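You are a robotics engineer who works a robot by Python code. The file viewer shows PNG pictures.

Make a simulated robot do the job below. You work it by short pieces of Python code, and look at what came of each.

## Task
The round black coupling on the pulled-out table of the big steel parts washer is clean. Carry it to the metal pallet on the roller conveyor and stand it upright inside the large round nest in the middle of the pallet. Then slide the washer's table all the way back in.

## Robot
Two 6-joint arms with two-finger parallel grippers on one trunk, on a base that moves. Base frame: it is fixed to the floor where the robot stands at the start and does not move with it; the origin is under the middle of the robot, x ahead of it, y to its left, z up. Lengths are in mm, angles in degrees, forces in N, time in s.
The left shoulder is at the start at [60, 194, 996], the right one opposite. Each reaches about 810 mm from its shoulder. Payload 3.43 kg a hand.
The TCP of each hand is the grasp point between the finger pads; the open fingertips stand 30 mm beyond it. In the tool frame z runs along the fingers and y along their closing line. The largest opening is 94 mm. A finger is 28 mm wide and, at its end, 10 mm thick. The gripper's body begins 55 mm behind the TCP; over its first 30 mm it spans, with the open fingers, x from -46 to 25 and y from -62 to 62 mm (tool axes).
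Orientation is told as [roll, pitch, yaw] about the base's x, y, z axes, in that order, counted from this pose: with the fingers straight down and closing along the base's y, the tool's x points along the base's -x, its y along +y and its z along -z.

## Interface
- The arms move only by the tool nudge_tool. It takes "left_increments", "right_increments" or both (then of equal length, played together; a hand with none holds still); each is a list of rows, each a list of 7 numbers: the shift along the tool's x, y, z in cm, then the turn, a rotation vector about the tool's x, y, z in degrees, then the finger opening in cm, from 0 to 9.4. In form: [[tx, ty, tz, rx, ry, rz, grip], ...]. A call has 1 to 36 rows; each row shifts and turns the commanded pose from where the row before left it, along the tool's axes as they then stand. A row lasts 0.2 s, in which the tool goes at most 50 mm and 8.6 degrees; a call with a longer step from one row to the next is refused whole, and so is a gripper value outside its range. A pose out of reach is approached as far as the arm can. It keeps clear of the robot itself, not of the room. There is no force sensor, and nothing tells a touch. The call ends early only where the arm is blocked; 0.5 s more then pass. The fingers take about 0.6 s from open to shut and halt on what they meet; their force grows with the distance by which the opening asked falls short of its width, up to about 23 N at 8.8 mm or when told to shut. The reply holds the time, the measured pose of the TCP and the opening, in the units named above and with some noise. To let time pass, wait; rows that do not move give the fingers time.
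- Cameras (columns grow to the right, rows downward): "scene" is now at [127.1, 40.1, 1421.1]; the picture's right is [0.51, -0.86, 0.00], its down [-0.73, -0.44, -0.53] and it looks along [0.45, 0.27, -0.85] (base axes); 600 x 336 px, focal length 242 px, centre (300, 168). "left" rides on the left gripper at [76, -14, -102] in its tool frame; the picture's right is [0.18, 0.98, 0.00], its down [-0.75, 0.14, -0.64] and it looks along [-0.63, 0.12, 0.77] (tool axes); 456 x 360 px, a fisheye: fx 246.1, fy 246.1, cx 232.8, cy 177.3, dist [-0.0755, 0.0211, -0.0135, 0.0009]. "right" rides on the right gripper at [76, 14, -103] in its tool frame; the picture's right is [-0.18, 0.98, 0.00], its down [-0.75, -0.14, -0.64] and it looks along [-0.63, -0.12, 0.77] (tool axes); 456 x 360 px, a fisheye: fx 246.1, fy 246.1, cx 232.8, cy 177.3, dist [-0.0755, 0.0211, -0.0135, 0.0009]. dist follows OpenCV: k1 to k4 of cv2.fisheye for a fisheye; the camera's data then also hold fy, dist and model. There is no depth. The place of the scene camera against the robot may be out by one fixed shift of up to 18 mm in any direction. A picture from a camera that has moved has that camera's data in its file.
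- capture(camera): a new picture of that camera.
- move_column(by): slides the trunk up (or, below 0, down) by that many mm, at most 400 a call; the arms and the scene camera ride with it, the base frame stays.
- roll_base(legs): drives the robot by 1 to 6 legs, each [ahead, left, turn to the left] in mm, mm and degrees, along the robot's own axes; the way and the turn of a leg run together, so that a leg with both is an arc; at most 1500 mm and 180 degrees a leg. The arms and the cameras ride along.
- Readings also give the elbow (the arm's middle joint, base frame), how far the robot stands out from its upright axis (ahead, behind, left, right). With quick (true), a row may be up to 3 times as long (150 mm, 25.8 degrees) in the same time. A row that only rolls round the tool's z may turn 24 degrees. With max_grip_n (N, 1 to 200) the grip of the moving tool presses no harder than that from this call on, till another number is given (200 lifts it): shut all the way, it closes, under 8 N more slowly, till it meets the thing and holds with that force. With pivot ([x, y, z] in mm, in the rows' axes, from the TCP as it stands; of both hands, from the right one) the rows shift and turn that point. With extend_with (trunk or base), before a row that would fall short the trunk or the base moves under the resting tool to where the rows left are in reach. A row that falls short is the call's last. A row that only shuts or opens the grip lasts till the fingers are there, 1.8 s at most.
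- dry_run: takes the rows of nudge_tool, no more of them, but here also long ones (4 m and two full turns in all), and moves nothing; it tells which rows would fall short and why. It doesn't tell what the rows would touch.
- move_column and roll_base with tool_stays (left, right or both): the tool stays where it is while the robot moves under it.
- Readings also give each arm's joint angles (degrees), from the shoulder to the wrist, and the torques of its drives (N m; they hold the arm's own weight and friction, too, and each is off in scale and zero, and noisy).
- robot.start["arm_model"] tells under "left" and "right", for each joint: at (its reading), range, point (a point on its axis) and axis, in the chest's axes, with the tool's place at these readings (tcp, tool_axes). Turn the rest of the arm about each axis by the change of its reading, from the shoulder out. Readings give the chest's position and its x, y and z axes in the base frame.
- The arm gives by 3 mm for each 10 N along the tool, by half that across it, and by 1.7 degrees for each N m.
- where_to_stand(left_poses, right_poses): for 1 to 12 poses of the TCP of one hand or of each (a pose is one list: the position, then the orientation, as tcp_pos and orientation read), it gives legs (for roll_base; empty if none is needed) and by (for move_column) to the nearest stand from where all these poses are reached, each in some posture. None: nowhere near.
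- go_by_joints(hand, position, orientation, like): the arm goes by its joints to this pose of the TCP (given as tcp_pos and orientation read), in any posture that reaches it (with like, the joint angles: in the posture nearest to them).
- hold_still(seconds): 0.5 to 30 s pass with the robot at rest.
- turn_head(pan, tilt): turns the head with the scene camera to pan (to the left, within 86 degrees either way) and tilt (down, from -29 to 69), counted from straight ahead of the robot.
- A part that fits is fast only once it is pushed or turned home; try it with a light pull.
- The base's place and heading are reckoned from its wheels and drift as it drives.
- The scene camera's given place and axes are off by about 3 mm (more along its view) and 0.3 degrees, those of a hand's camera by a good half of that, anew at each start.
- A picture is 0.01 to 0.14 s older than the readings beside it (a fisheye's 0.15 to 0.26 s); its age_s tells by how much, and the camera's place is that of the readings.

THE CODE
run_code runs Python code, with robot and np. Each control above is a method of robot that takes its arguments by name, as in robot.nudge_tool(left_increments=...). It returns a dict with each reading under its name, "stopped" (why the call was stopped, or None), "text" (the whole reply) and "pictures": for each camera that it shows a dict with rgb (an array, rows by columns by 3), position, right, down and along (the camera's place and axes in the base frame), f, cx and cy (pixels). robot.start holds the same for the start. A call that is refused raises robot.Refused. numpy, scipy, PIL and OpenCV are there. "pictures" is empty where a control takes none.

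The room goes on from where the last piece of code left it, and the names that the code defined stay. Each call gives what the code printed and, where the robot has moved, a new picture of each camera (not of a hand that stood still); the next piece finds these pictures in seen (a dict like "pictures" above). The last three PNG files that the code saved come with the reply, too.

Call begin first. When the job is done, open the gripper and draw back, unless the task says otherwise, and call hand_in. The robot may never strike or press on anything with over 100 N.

Request:
begin()

```text
The code runs in /workdir/runs/start0.
t: 0.0
left_tcp_pos: [396.6, 220.2, 917.0]
left_orientation: [0.0, 0.1, 0.0]
left_gripper_width: 93.8
left_joint angles: [-3.0, 14.3, 0.0, 120.3, -26.7, 49.7, 21.2]
left_joint torques: [-3.27, -8.24, -0.2, -3.85, -0.03, -0.08, -0.05]
left_elbow: [171.5, 292.1, 1278.7]
right_tcp_pos: [408.5, -93.1, 904.0]
right_orientation: [-0.1, 0.0, 0.0]
right_gripper_width: 94.0
right_joint angles: [-20.9, 26.1, 0.0, 115.7, -25.2, 48.5, 39.5]
right_joint torques: [-4.66, -7.13, -0.1, -3.93, -0.14, 0.11, 0.04]
right_elbow: [222.1, -229.1, 1272.1]
trunk travel left (down, up): [-425.0, 165.0]
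robot x, y, heading: [3.5, 0.7, 0.4]
stands out: [463.0, 304.0, 356.0, 355.0]
chest position: [-0.6, -0.4, 996.3]
chest axes: [[1.0, 0.0, 0.0], [0.0, 1.0, 0.0], [0.0, 0.0, 1.0]]
head pan, tilt: [30.9, 58.2]
at 0 s; pictures: scene, right, left
```

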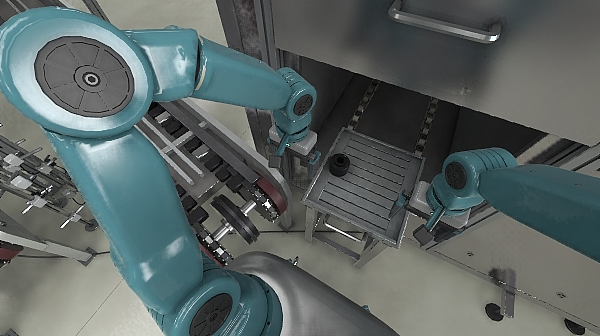

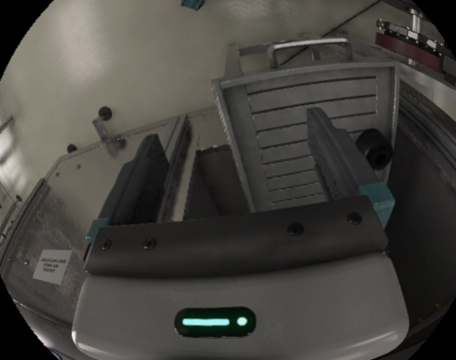

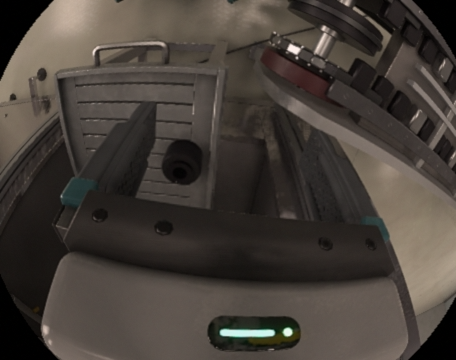

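```python
import json, cv2
from PIL import Image
print(robot.start.keys())
for k,v in robot.start.items():
    if k not in ('pictures','text'): print(k, v)
for k,p in robot.start['pictures'].items():
    print(k,{a:b for a,b in p.items() if a!='rgb'})
def save(p,name,s=2,crop=None):
    im=p['rgb'] if isinstance(p,dict) else p
    im=np.asarray(im).astype(np.uint8)
    if crop: im=im[crop[1]:crop[3],crop[0]:crop[2]]
    im=cv2.resize(im,None,fx=s,fy=s,interpolation=cv2.INTER_CUBIC)
    Image.fromarray(im).save(name)
save(robot.start['pictures']['scene'],'s.png',3)
```

```text
dict_keys(['stopped', 'text', 't', 'left_tcp_pos', 'left_orientation', 'left_gripper_width', 'left_joint angles', 'left_joint torques', 'left_elbow', 'right_tcp_pos', 'right_orientation', 'right_gripper_width', 'right_joint angles', 'right_joint torques', 'right_elbow', 'trunk travel left (down, up)', 'robot x, y, heading', 'stands out', 'chest position', 'chest axes', 'head pan, tilt', 'pictures', 'arm_model'])
stopped None
t 0.0
left_tcp_pos [396.6, 220.2, 917.0]
left_orientation [0.0, 0.1, 0.0]
left_gripper_width 93.8
left_joint angles [-3.0, 14.3, 0.0, 120.3, -26.7, 49.7, 21.2]
left_joint torques [-3.27, -8.24, -0.2, -3.85, -0.03, -0.08, -0.05]
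left_elbow [171.5, 292.1, 1278.7]
right_tcp_pos [408.5, -93.1, 904.0]
right_orientation [-0.1, 0.0, 0.0]
right_gripper_width 94.0
right_joint angles [-20.9, 26.1, 0.0, 115.7, -25.2, 48.5, 39.5]
right_joint torques [-4.66, -7.13, -0.1, -3.93, -0.14, 0.11, 0.04]
right_elbow [222.1, -229.1, 1272.1]
trunk travel left (down, up) [-425.0, 165.0]
robot x, y, heading [3.5, 0.7, 0.4]
stands out [463.0, 304.0, 356.0, 355.0]
chest position [-0.6, -0.4, 996.3]
chest axes [[1.0, 0.0, 0.0], [0.0, 1.0, 0.0], [0.0, 0.0, 1.0]]
head pan, tilt [30.9, 58.2]
arm_model {'left': {'at': [-3.03, 14.35, 0.0, 120.29, -26.67, 49.72, 21.23], 'range': [[-129.0, 129.0], [-84.0, 118.0], [0.0, 0.0], [2.0, 147.0], [-164.0, 164.0], [-115.0, 115.0], [-172.0, 172.0]], 'point': [[60.0, 140.8, -146.8], [60.0, 194.4, 0.0], [83.6, 224.9, 87.4], [172.7, 291.6, 283.9], [261.2, 274.1, 249.4], [397.2, 221.2, 125.6], [397.1, 221.2, 55.6]], 'axis': [[0.0, 0.3429, 0.9394], [0.0529, 0.9381, -0.3424], [0.0, 0.0, 0.0], [0.0529, 0.9381, -0.3424], [-0.7106, 0.2763, 0.6471], [0.3622, 0.9321, -0.0002], [0.0009, -0.0001, 1.0]], 'slides': [False, False, False, False, False, False, False], 'tcp': [397.0, 221.2, -79.4], 'tool_axes': [[-1.0, 0.0002, 0.0009], [0.0002, 1.0, 0.0001], [-0.0009, 0.0001, -1.0]]}, 'right': {'at': [-20.94, 26.09, 0.0, 115.73, -25.25, 48.48, 39.51], 'range': [[-129.0, 129.0], [-84.0, 118.0], [0.0, 0.0], [2.0, 147.0], [-164.0, 164.0], [-115.0, 115.0], [-172.0, 172.0]], 'point': [[60.0, -140.8, -146.8], [60.0, -194.4, 0.0], [99.2, -209.7, 85.8], [220.2, -229.6, 275.4], [297.9, -184.9, 239.4], [408.3, -93.6, 112.6], [408.3, -93.5, 42.6]], 'axis': [[0.0, 0.3429, -0.9394], [-0.3574, 0.8773, 0.3203], [0.0, 0.0, 0.0], [-0.3574, 0.8773, 0.3203], [0.5773, 0.4771, -0.6627], [-0.6364, 0.7714, 0.0009], [-0.0003, 0.0009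, -1.0]], 'slides': [False, False, False, False, False, False, False], 'tcp': [408.3, -93.4, -92.4], 'tool_axes': [[-1.0, -0.0003, 0.0003], [-0.0003, 1.0, 0.0009], [-0.0003, 0.0009, -1.0]]}}
scene {'position': array([ 127.1,   40.1, 1421.1]), 'right': array([ 0.5131, -0.8583,  0.    ]), 'down': array([-0.7297, -0.4362, -0.5266]), 'along': array([ 0.452 ,  0.2702, -0.8501]), 'f': 241.9, 'cx': 300.0, 'cy': 168.0, 'age_s': 0.027}
right {'position': array([ 333.9,  -78.7, 1006.3]), 'right': array([ 0.1834,  0.9831, -0.    ]), 'down': array([ 0.754 , -0.1406,  0.6417]), 'along': array([ 0.6308, -0.1177, -0.767 ]), 'f': 246.1, 'cx': 232.8, 'cy': 177.3, 'fy': 246.1, 'dist': array([-0.0755,  0.0211, -0.0135,  0.0009]), 'model': 'fisheye', 'age_s': 0.22}
left {'position': array([ 319.7,  206.8, 1020. ]), 'right': array([-1.832e-01,  9.830e-01,  7.000e-04]), 'down': array([0.7551, 0.1402, 0.6404]), 'along': array([ 0.6295,  0.1178, -0.768 ]), 'f': 246.1, 'cx': 232.8, 'cy': 177.3, 'fy': 246.1, 'dist': array([-0.0755,  0.0211, -0.0135,  0.0009]), 'model': 'fisheye', 'age_s': 0.183}
at 0 s; pictures: s.png
```

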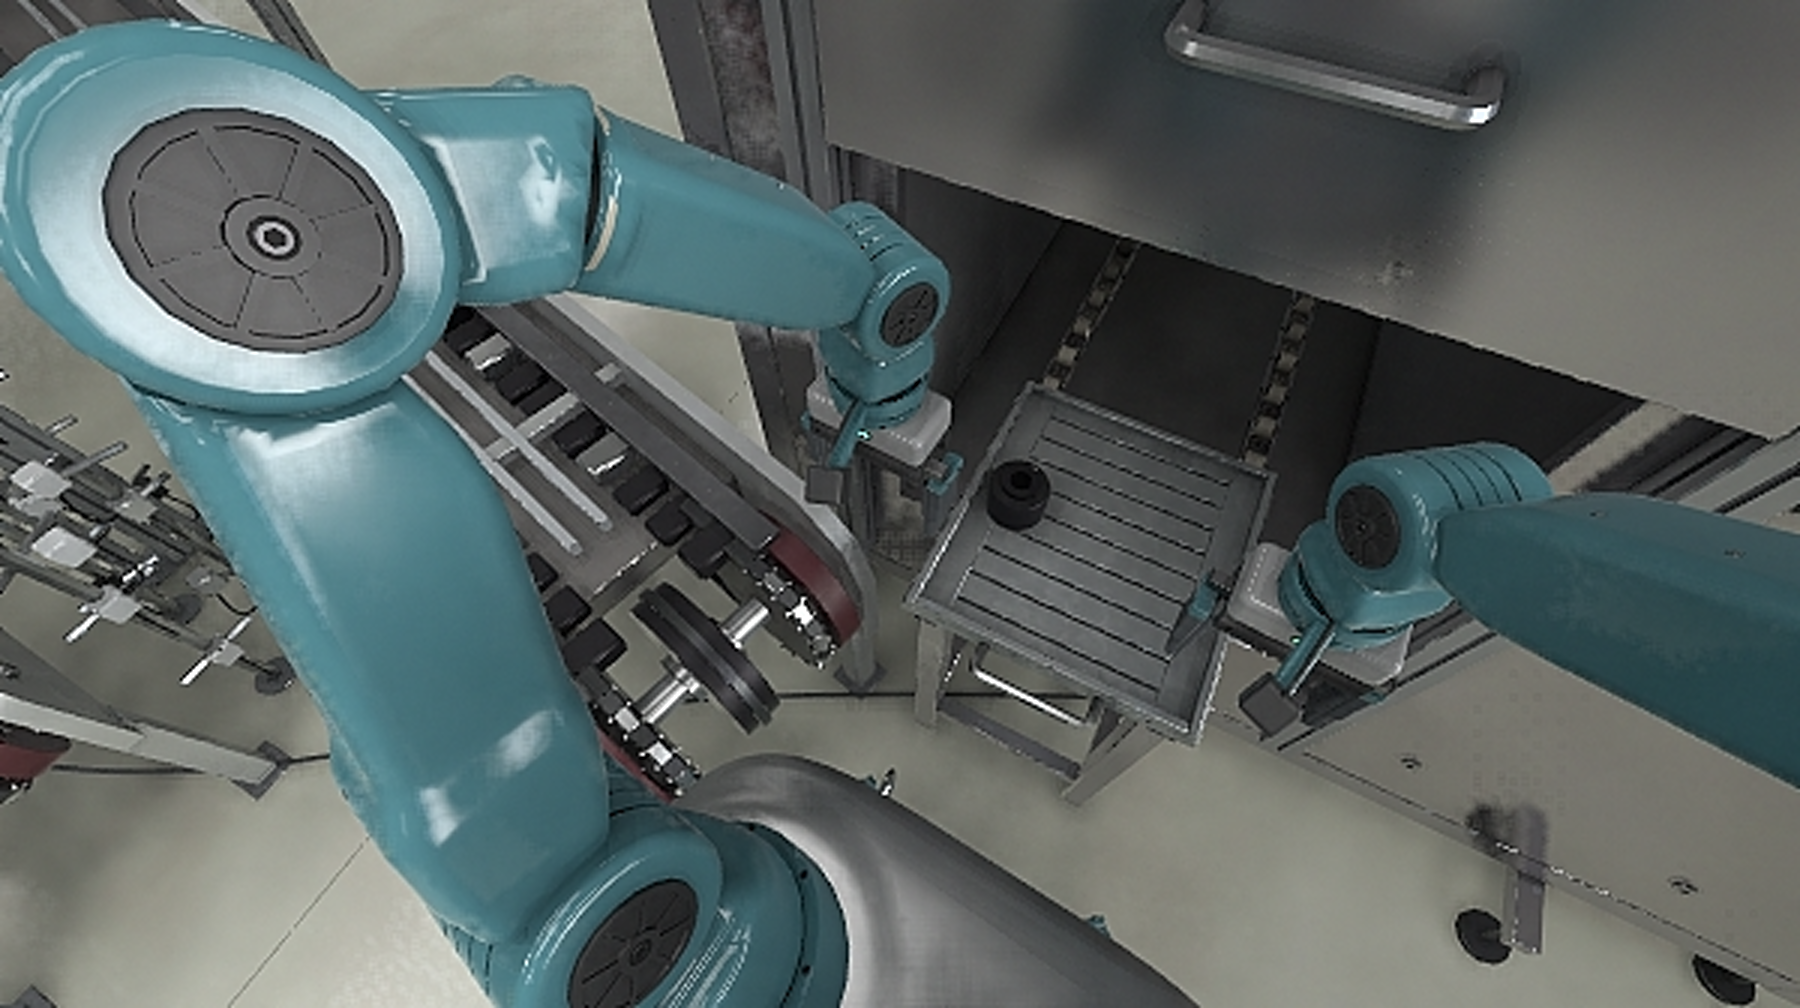

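```python
from scipy.spatial.transform import Rotation as Rot
np.set_printoptions(precision=1,suppress=True,linewidth=160)
def ray(p,u,v):
    x=(u-p['cx'])/p['f']; y=(v-p['cy'])/p.get('fy',p['f'])
    if p.get('model')=='fisheye':
        td=np.hypot(x,y); k=p['dist']; t=td
        for _ in range(30):
            f=t*(1+k[0]*t**2+k[1]*t**4+k[2]*t**6+k[3]*t**8)-td
            df=1+3*k[0]*t**2+5*k[1]*t**4+7*k[2]*t**6+9*k[3]*t**8
            t-=f/df
        s=np.sin(t)/max(td,1e-9)
        c=np.array([x*s,y*s,np.cos(t)])
    else: c=np.array([x,y,1.])
    d=c[0]*np.array(p['right'])+c[1]*np.array(p['down'])+c[2]*np.array(p['along'])
    return np.array(p['position'],float), d/np.linalg.norm(d)
def proj(p,X):
    d=np.array(X,float)-p['position']
    c=np.array([d@p['right'],d@p['down'],d@p['along']])
    if p.get('model')=='fisheye':
        r=np.hypot(c[0],c[1]); t=np.arctan2(r,c[2]); k=p['dist']
        td=t*(1+k[0]*t**2+k[1]*t**4+k[2]*t**6+k[3]*t**8)
        return np.array([p['cx']+p['f']*td*c[0]/max(r,1e-9),p['cy']+p['fy']*td*c[1]/max(r,1e-9)])
    return np.array([p['cx']+p['f']*c[0]/c[2],p['cy']+p['f']*c[1]/c[2]])
def tri(*obs):
    A=np.zeros((3,3));b=np.zeros(3);rs=[]
    for p,u,v in obs:
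        o,d=ray(p,u,v);M=np.eye(3)-np.outer(d,d);A+=M;b+=M@o;rs.append((o,d))
    X=np.linalg.solve(A,b)
    return X,[round(float(np.linalg.norm(np.cross(X-o,d))),1) for o,d in rs]
def onz(p,u,v,z):
    o,d=ray(p,u,v);return o+d*(z-o[2])/d[2]
S0=robot.start['pictures']
print(tri((S0['scene'],340.7,160),(S0['left'],180,172.5),(S0['right'],381,156)))
r=robot.turn_head(pan=70,tilt=40); print(r['text']); h1=robot.capture(camera='scene')['pictures']['scene']; save(h1,'h1.png',2)
r=robot.turn_head(pan=0,tilt=30); h2=robot.capture(camera='scene')['pictures']['scene']; save(h2,'h2.png',2)
r=robot.turn_head(pan=45,tilt=25); h3=robot.capture(camera='scene')['pictures']['scene']; save(h3,'h3.png',2)
```

```text
(array([619.1, 164.2, 670.7]), [12.4, 5.6, 7.5])
t: 1.5
left_tcp_pos: [396.6, 220.2, 917.0]
left_orientation: [0.0, 0.1, 0.0]
left_gripper_width: 93.8
left_joint angles: [-3.0, 14.3, 0.0, 120.3, -26.7, 49.7, 21.2]
left_joint torques: [-3.26, -8.17, -0.23, -3.76, -0.01, -0.05, -0.04]
left_elbow: [171.5, 292.1, 1278.7]
right_tcp_pos: [408.5, -93.1, 904.1]
right_orientation: [-0.1, 0.0, 0.0]
right_gripper_width: 94.0
right_joint angles: [-20.9, 26.1, 0.0, 115.7, -25.2, 48.5, 39.5]
right_joint torques: [-4.68, -7.08, -0.42, -4.06, -0.07, 0.06, 0.0]
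right_elbow: [222.1, -229.1, 1272.1]
trunk travel left (down, up): [-425.0, 165.0]
robot x, y, heading: [3.5, 0.7, 0.4]
stands out: [463.0, 304.0, 356.0, 355.0]
chest position: [-0.6, -0.4, 996.3]
chest axes: [[1.0, 0.0, 0.0], [0.0, 1.0, 0.0], [0.0, 0.0, 1.0]]
head pan, tilt: [69.9, 39.9]
at 5 s; pictures: scene, h1.png, h2.png, h3.png
```

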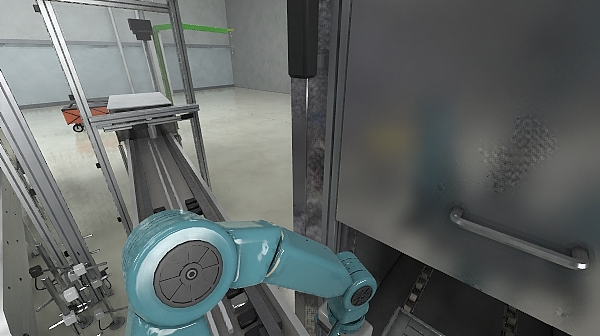

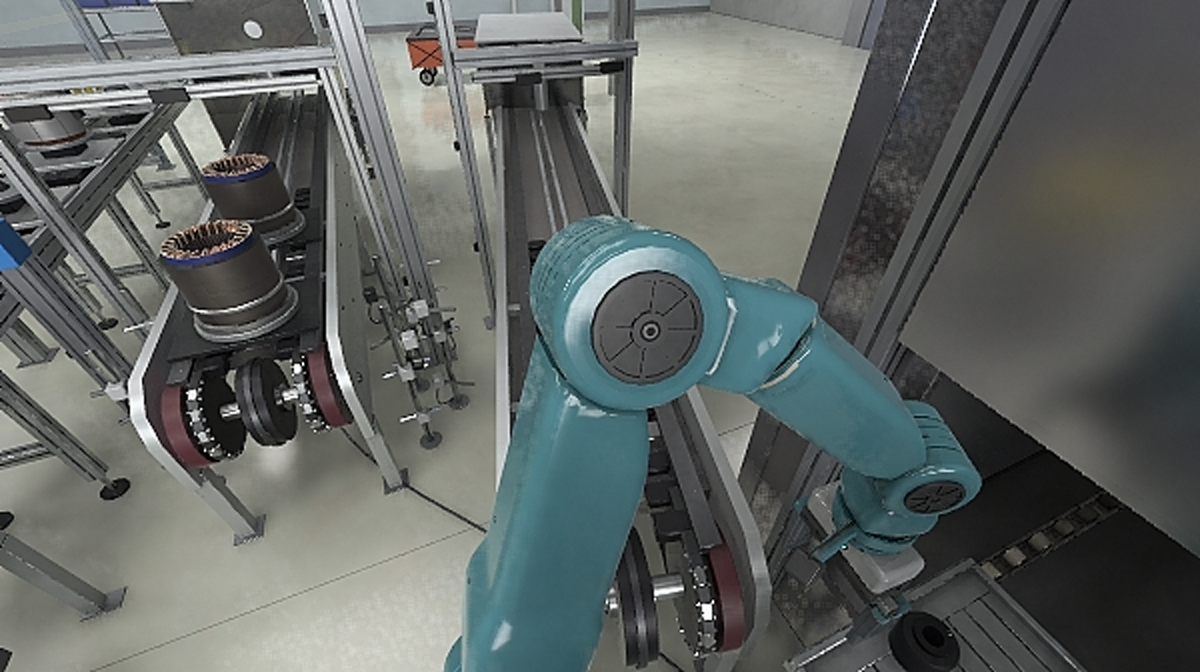

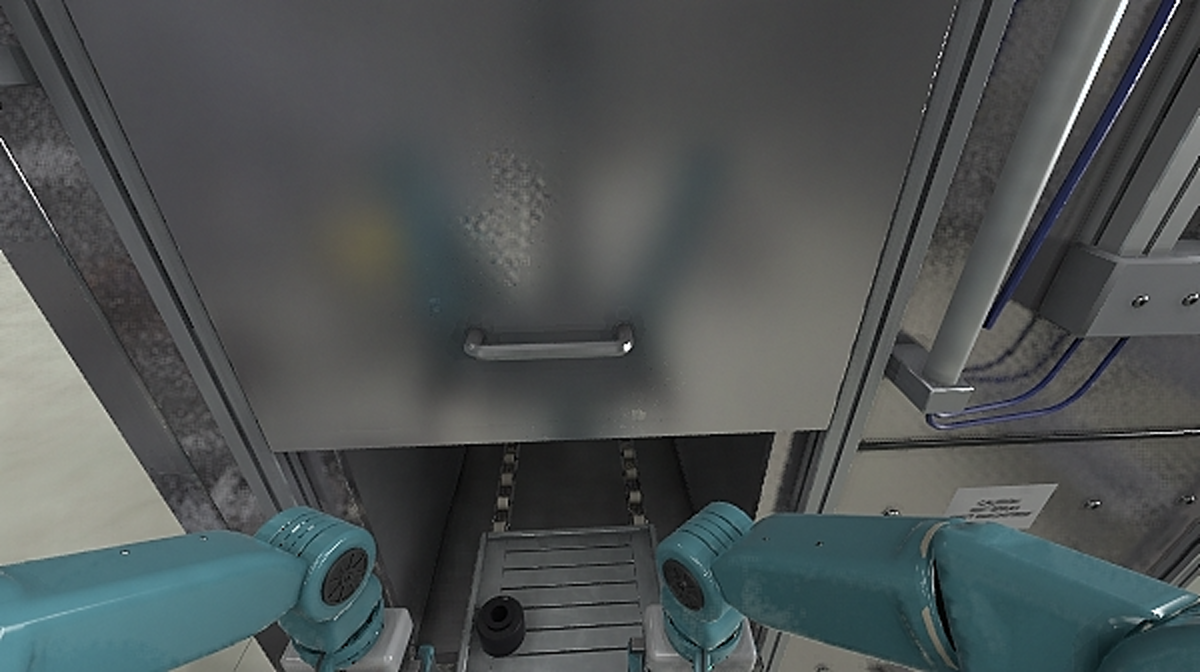

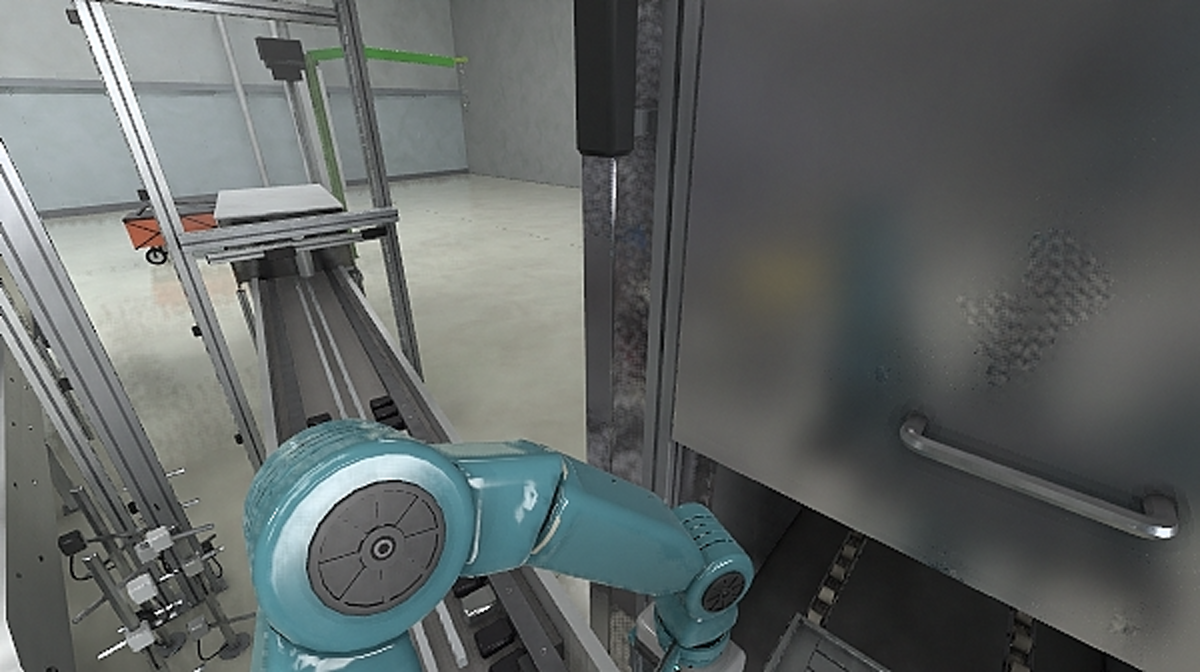

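```python
def look(pan,tilt,name=None,s=2):
    robot.turn_head(pan=pan,tilt=tilt); h=robot.capture(camera='scene')['pictures']['scene']
    if name: save(h,name,s)
    return h
h4=look(86,25,'h1.png'); h5=look(-45,30,'h2.png'); h6=look(-86,25,'h3.png')
```

```text
at 10 s; pictures: scene, h1.png, h2.png, h3.png
```

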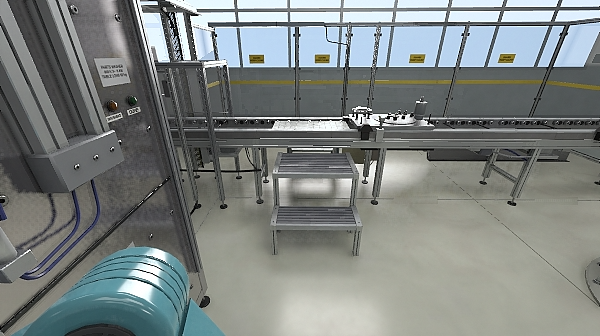

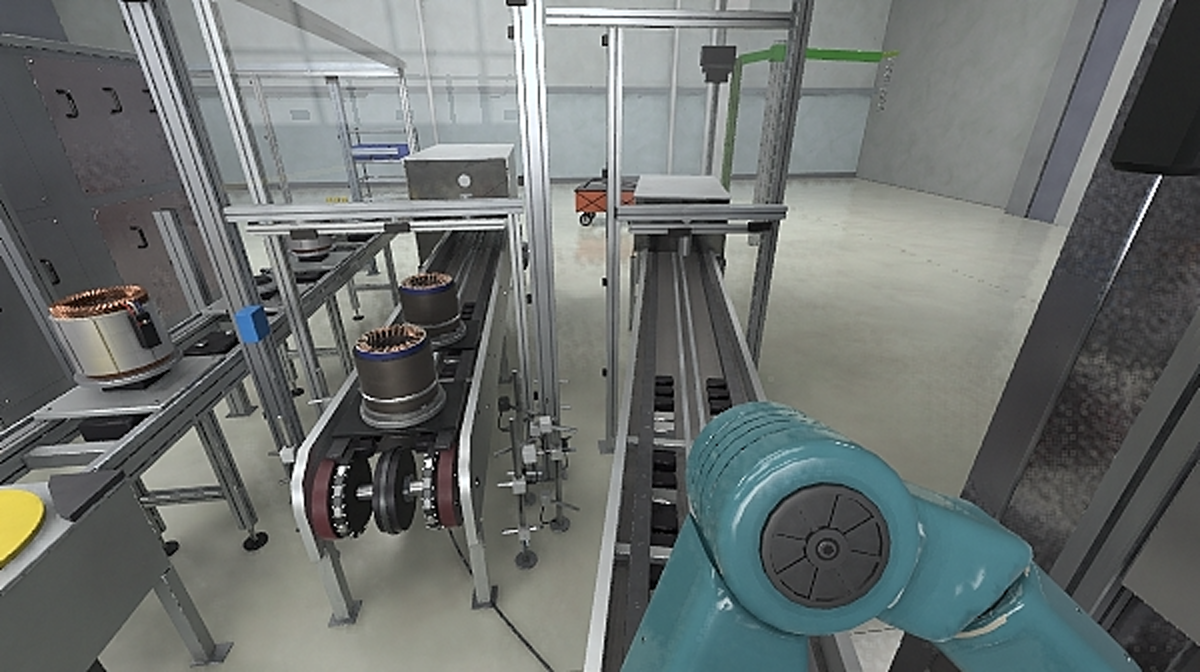

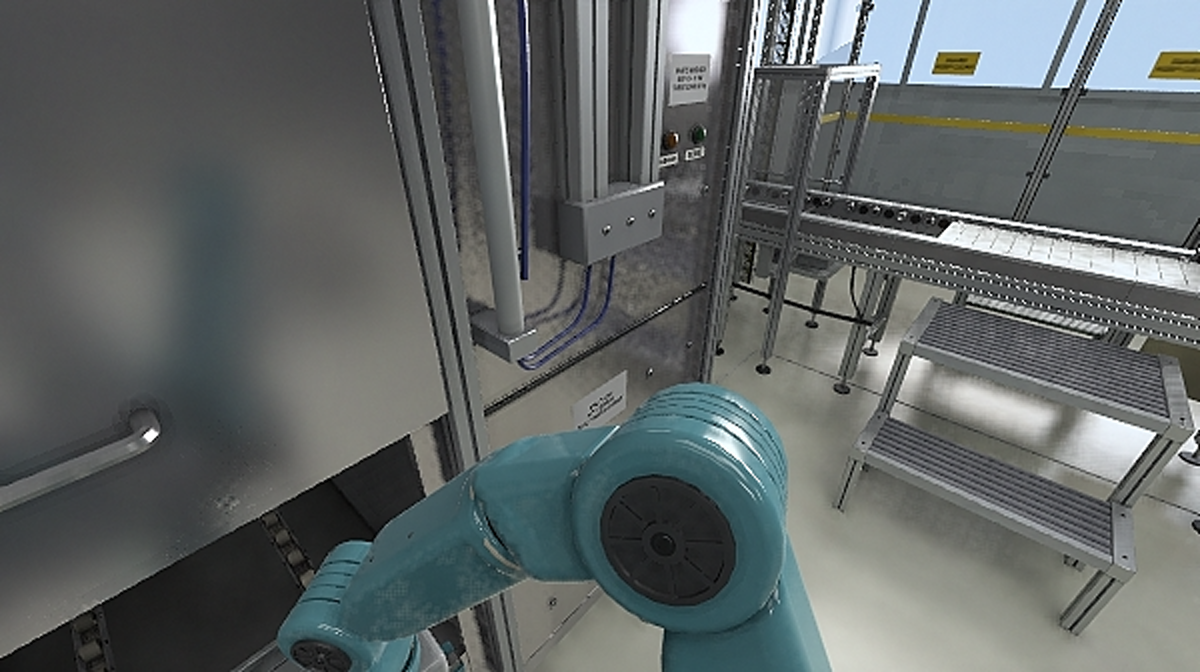

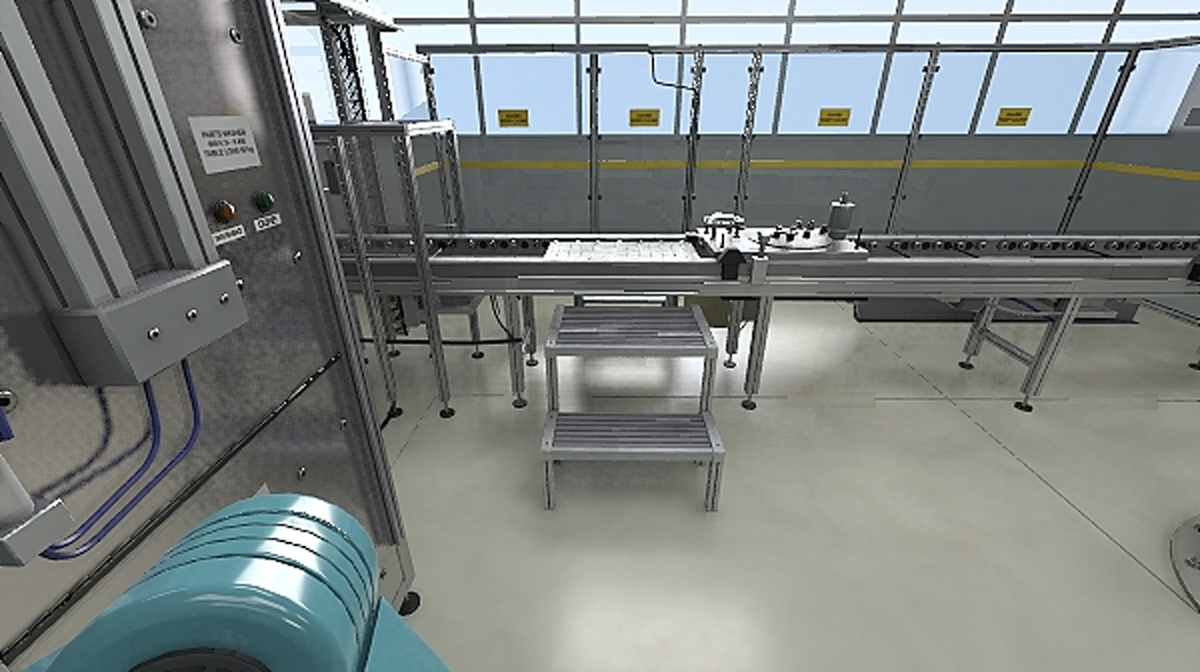

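```python
save(h6,'a.png',7,(320,80,460,170))
for n,(u,v) in dict(stepFL=(550,508),stepFR=(713,510),convleg1=(749,405),convleg2=(1023,407),convleg0=(519,403),convlegback=(730,364),washerfoot=(410,603),round=(1172,550),legb2=(966,365)).items():
    print(n,onz(h6,u/2,v/2,0))
for z in (700,750,800,850): print(z,onz(h6,795/2,240/2,z),onz(h6,795/2,262/2,z))
print('left')
for n,(u,v) in dict(a=(345,615),b=(483,600),c=(210,655),d=(255,541)).items(): print(n,onz(h4,u/2,v/2,0))
s=S0['scene']
for n,(u,v) in dict(convleg=(855,683),tableleg1=(925,722),tableleg2=(1072,800),washfoot=(1480,938),washfoot2=(1725,985)).items(): print(n,onz(s,u/3,v/3,0))
h7=look(0,69,'h1.png',2); h8=look(-50,69,'h2.png',2)
```

```text
stepFL [  379.3 -1589.5     0. ]
stepFR [ -285.7 -1626.1     0. ]
convleg1 [ -592.8 -2426.4     0. ]
convleg2 [-2090.7 -2513.7     0. ]
convleg0 [  681.  -2355.5     0. ]
convlegback [ -569.9 -2903.8     0. ]
washerfoot [  771.7 -1138.2     0. ]
round [-1955.3 -1547.      0. ]
legb2 [-2074.8 -2998.      0. ]
700 [ -993.3 -3363.8   700. ] [ -842.9 -2838.4   700. ]
750 [ -925.  -3154.2   750. ] [ -784.3 -2662.7   750. ]
800 [ -856.7 -2944.7   800. ] [ -725.7 -2486.9   800. ]
850 [ -788.4 -2735.1   850. ] [ -667.1 -2311.2   850. ]
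left
a [-679.3 1202.5    0. ]
b [-242.2 1223.9    0. ]
c [-1031.2  1100.9     0. ]
d [-1139.4  1533.4     0. ]
convleg [475.4 353.1   0. ]
tableleg1 [480.1 194.6   0. ]
tableleg2 [ 495.4 -108.2    0. ]
washfoot [ 646.4 -785.3    0. ]
washfoot2 [  780.9 -1138.7     0. ]
at 14 s; pictures: scene, a.png, h1.png, h2.png
```

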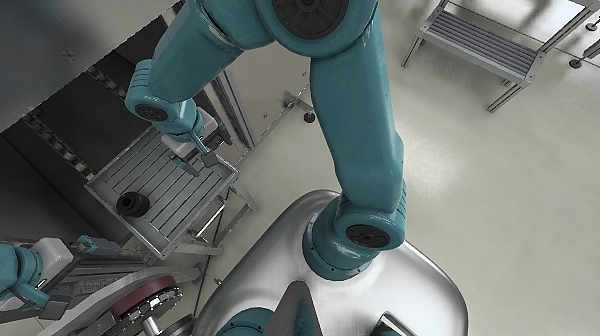

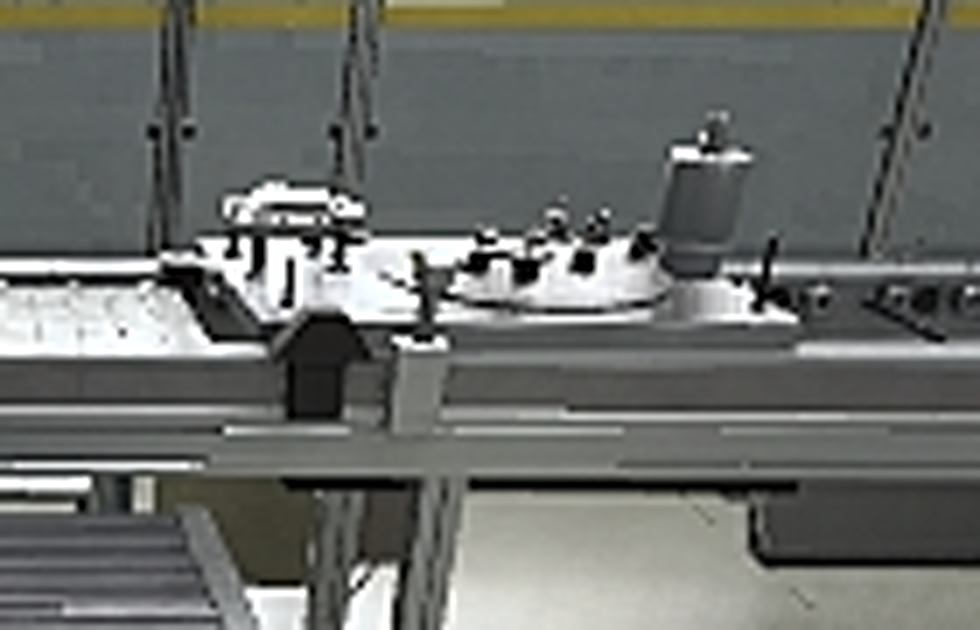

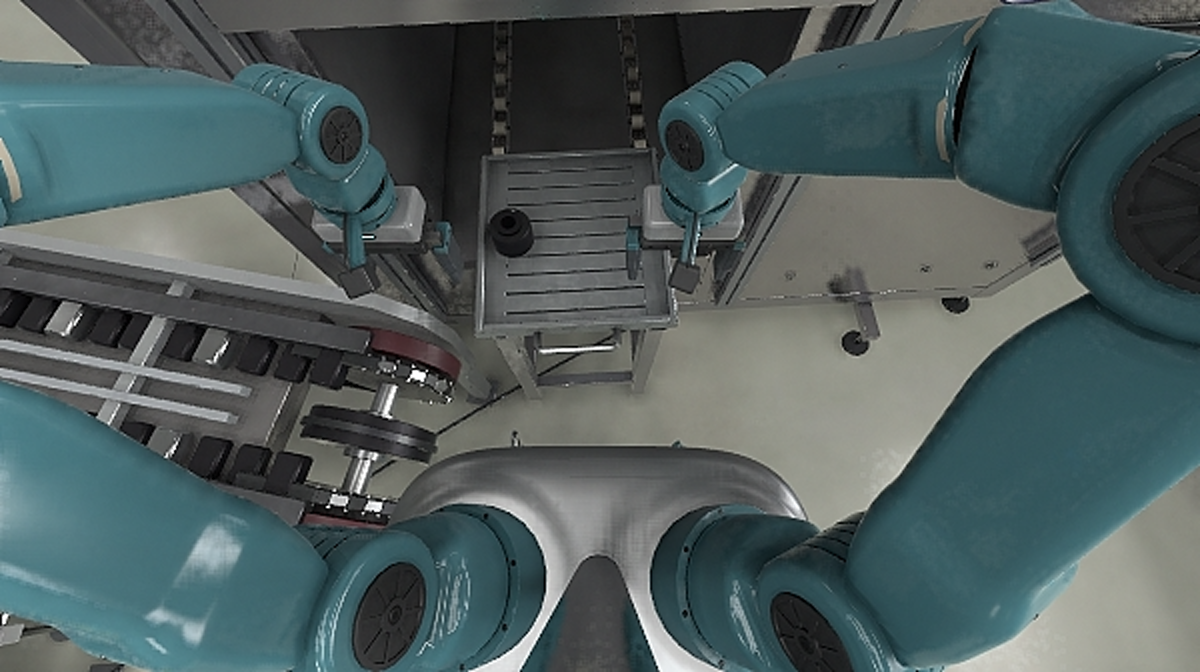

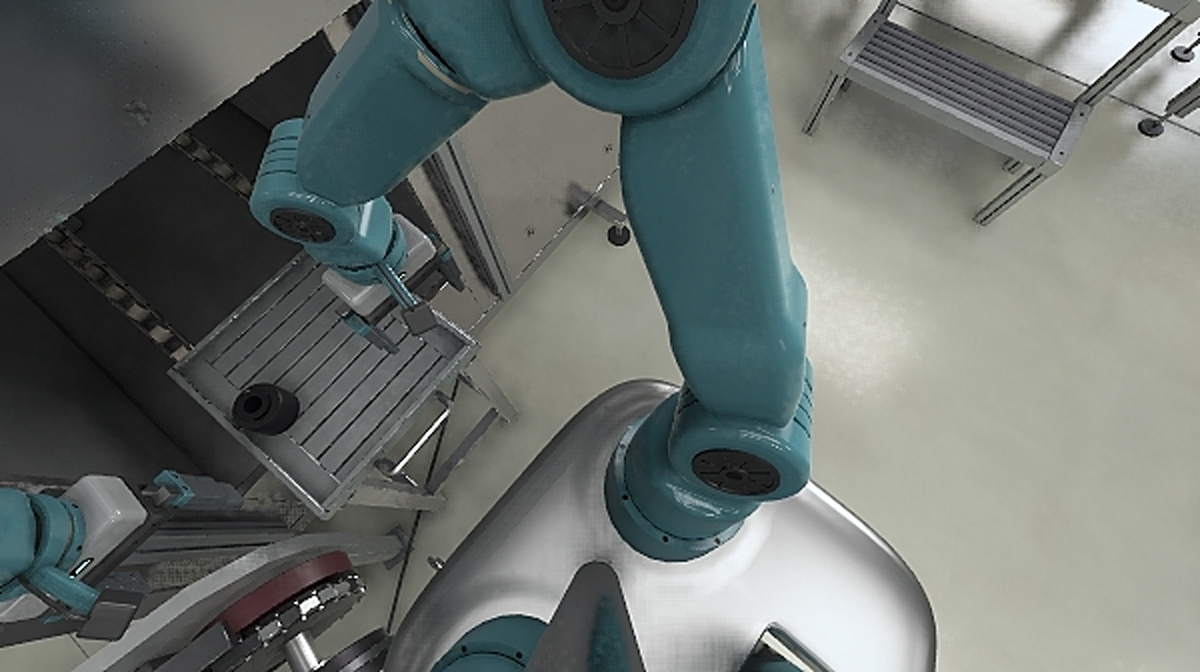

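```python
def bright(p,g=0.6):
    im=(p['rgb'] if isinstance(p,dict) else p).astype(float)/255
    return (np.clip(im,0,1)**g*255).astype(np.uint8)
def zoom(p,name,crop,s,g=0.7,step=10):
    im=bright(p,g)[crop[1]:crop[3],crop[0]:crop[2]]
    im=cv2.resize(im,None,fx=s,fy=s,interpolation=cv2.INTER_CUBIC)
    im=np.ascontiguousarray(im)
    for u in range((crop[0]//step+1)*step,crop[2],step):
        x=int((u-crop[0]+0.5)*s); cv2.line(im,(x,0),(x,8),(255,255,0),1)
        if u%(2*step)==0: cv2.putText(im,str(u),(x-12,20),0,0.4,(255,255,0),1)
    for v in range((crop[1]//step+1)*step,crop[3],step):
        y=int((v-crop[1]+0.5)*s); cv2.line(im,(0,y),(8,y),(255,255,0),1)
        if v%(2*step)==0: cv2.putText(im,str(v),(10,y+4),0,0.4,(255,255,0),1)
    Image.fromarray(im).save(name)
L0=robot.capture(camera='left')['pictures']['left'];R0=robot.capture(camera='right')['pictures']['right']
zoom(L0,'a.png',(40,20,250,220),5); zoom(R0,'b.png',(200,20,410,220),5); zoom(h7,'c.png',(220,60,360,210),7)
```

```text
at 14 s; pictures: a.png, b.png, c.png
```

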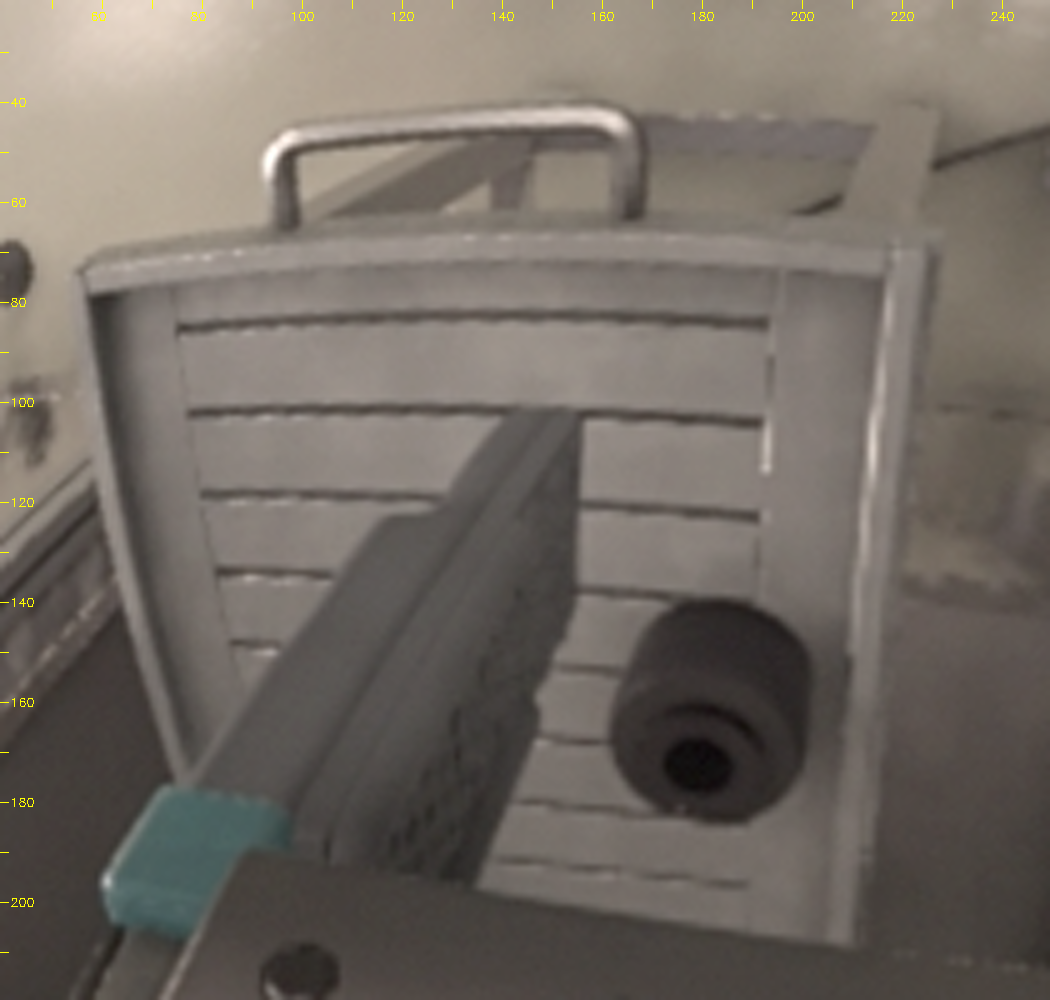

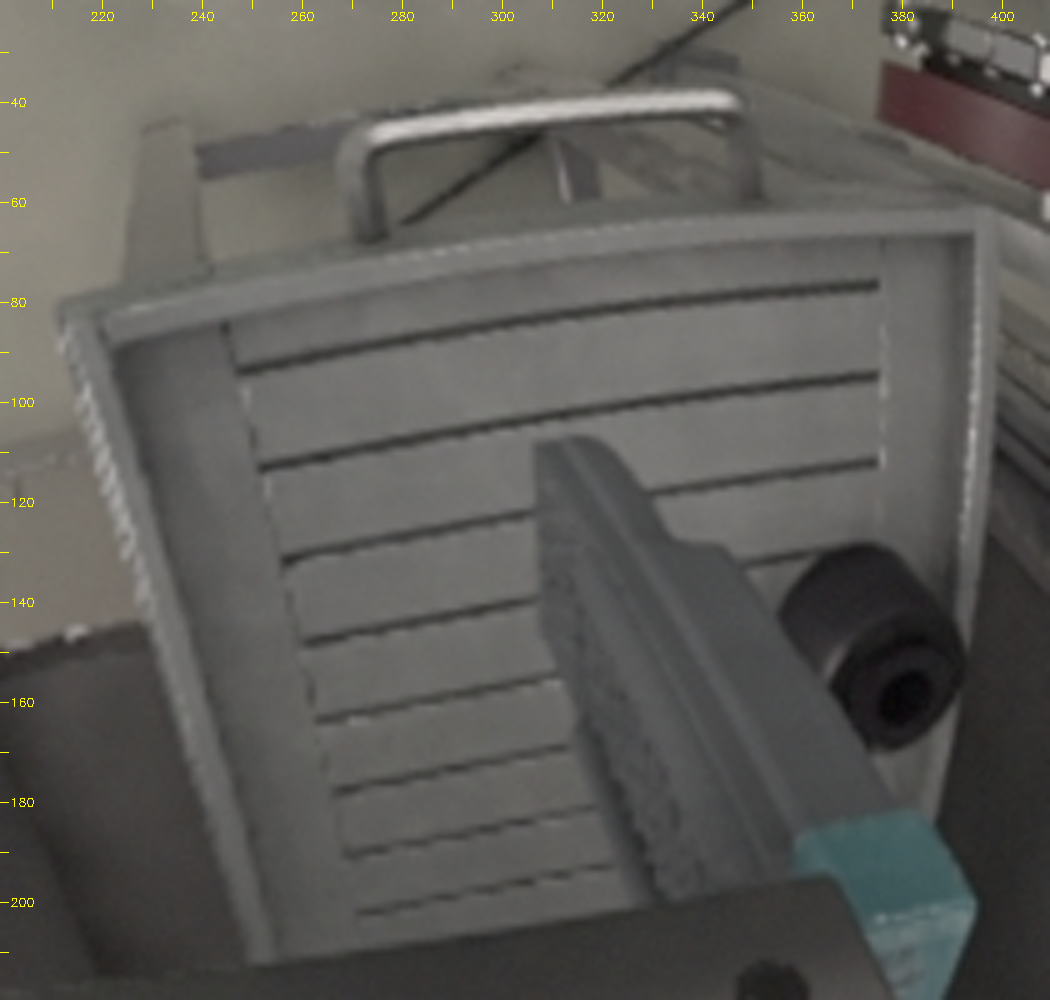

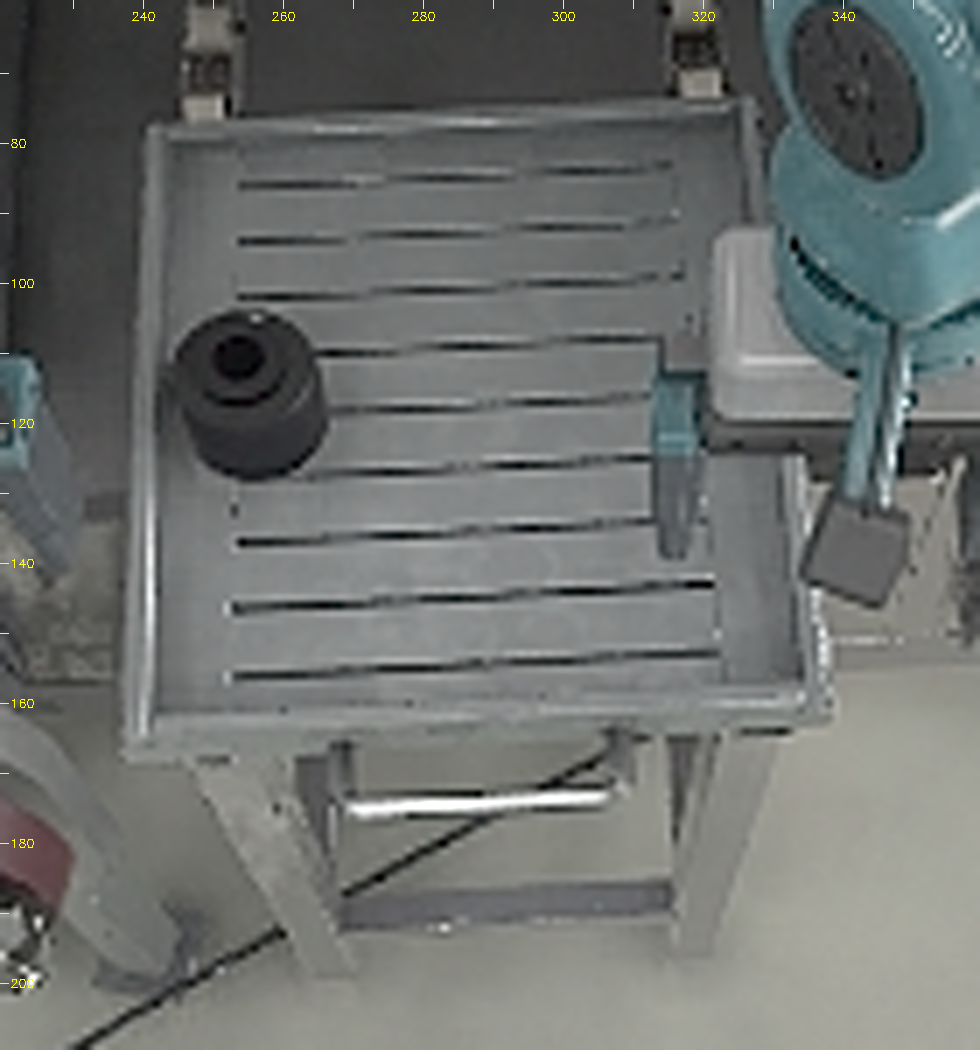

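```python
pts={'hole':((179.3,172.3),(380.5,159),(253.7,110.3)),
'slot1L':((193,84.5),(375,76.5),(252.8,156.2)),
'slot1R':((75,85.2),(247,93.8),(322,152.8)),
'slot2L':((191.5,103.5),(375,95),(252.8,146.3)),
'slot2R':((77.5,102),(251.5,113),(321.3,143)),
'cornerL_in':((217,74.5),(393.5,67),(242.3,161.5)),
'cornerR_in':((58,78.5),(221.5,88.5),(333.5,158)),
'handleL':((163,45),(347,41),(269,175)),
'handleR':((95.5,49),(271.5,48),(308,173.3)),
}
for n,(a,b,c) in pts.items():
    X,e=tri((L0,*a),(R0,*b)); print(n,X,e,'scene proj',proj(h7,X),c, tri((L0,*a),(R0,*b),(h7,*c)))
```

```text
hole [613.  160.8 672.7] [1.9, 1.9] scene proj [255.1 115. ] (253.7, 110.3) (array([620.4, 163.3, 672. ]), [7.7, 3.4, 10.9])
slot1L [463.2 163.2 613.7] [3.0, 3.0] scene proj [254.4 160.1] (252.8, 156.2) (array([466.1, 164.4, 619. ]), [7.5, 3.4, 9.7])
slot1R [475.  -81.8 620.4] [3.2, 3.2] scene proj [323.  156.4] (322, 152.8) (array([477. , -79.3, 626.6]), [7.3, 2.5, 8.4])
slot2L [501.1 164.8 613.7] [3.7, 3.7] scene proj [254.7 150.5] (252.8, 146.3) (array([504.6, 166.7, 618.2]), [8.8, 3.2, 10.8])
slot2R [513.3 -79.9 618.5] [2.7, 2.7] scene proj [322.1 146.9] (321.3, 143) (array([516. , -78. , 623.6]), [7.5, 2.6, 9.5])
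cornerL_in [437.4 201.7 623.8] [4.6, 4.6] scene proj [242.4 165.7] (242.3, 161.5) (array([440.4, 200.3, 630.4]), [9.4, 2.1, 9.5])
cornerR_in [ 454.3 -120.   632. ] [3.0, 3.0] scene proj [334.5 160.4] (333.5, 158) (array([ 455.4, -117.4,  637.2]), [5.8, 2.1, 5.6])
handleL [394.7 103.  616.4] [3.1, 3.1] scene proj [270.3 178. ] (269, 175) (array([396.8, 104.1, 622.4]), [6.3, 3.2, 6.9])
handleR [401.6 -30.3 617.8] [3.1, 3.1] scene proj [308.8 176. ] (308, 173.3) (array([403.4, -28.6, 623.6]), [6.1, 2.3, 5.9])
at 14 s; pictures: none, as the robot has not moved
```

```python
zoom(L0,'a.png',(240,0,456,200),5); zoom(h7,'b.png',(100,140,280,280),6)
h9=look(50,69,'c.png',2)
```

```text
at 16 s; pictures: scene, a.png, b.png, c.png
```

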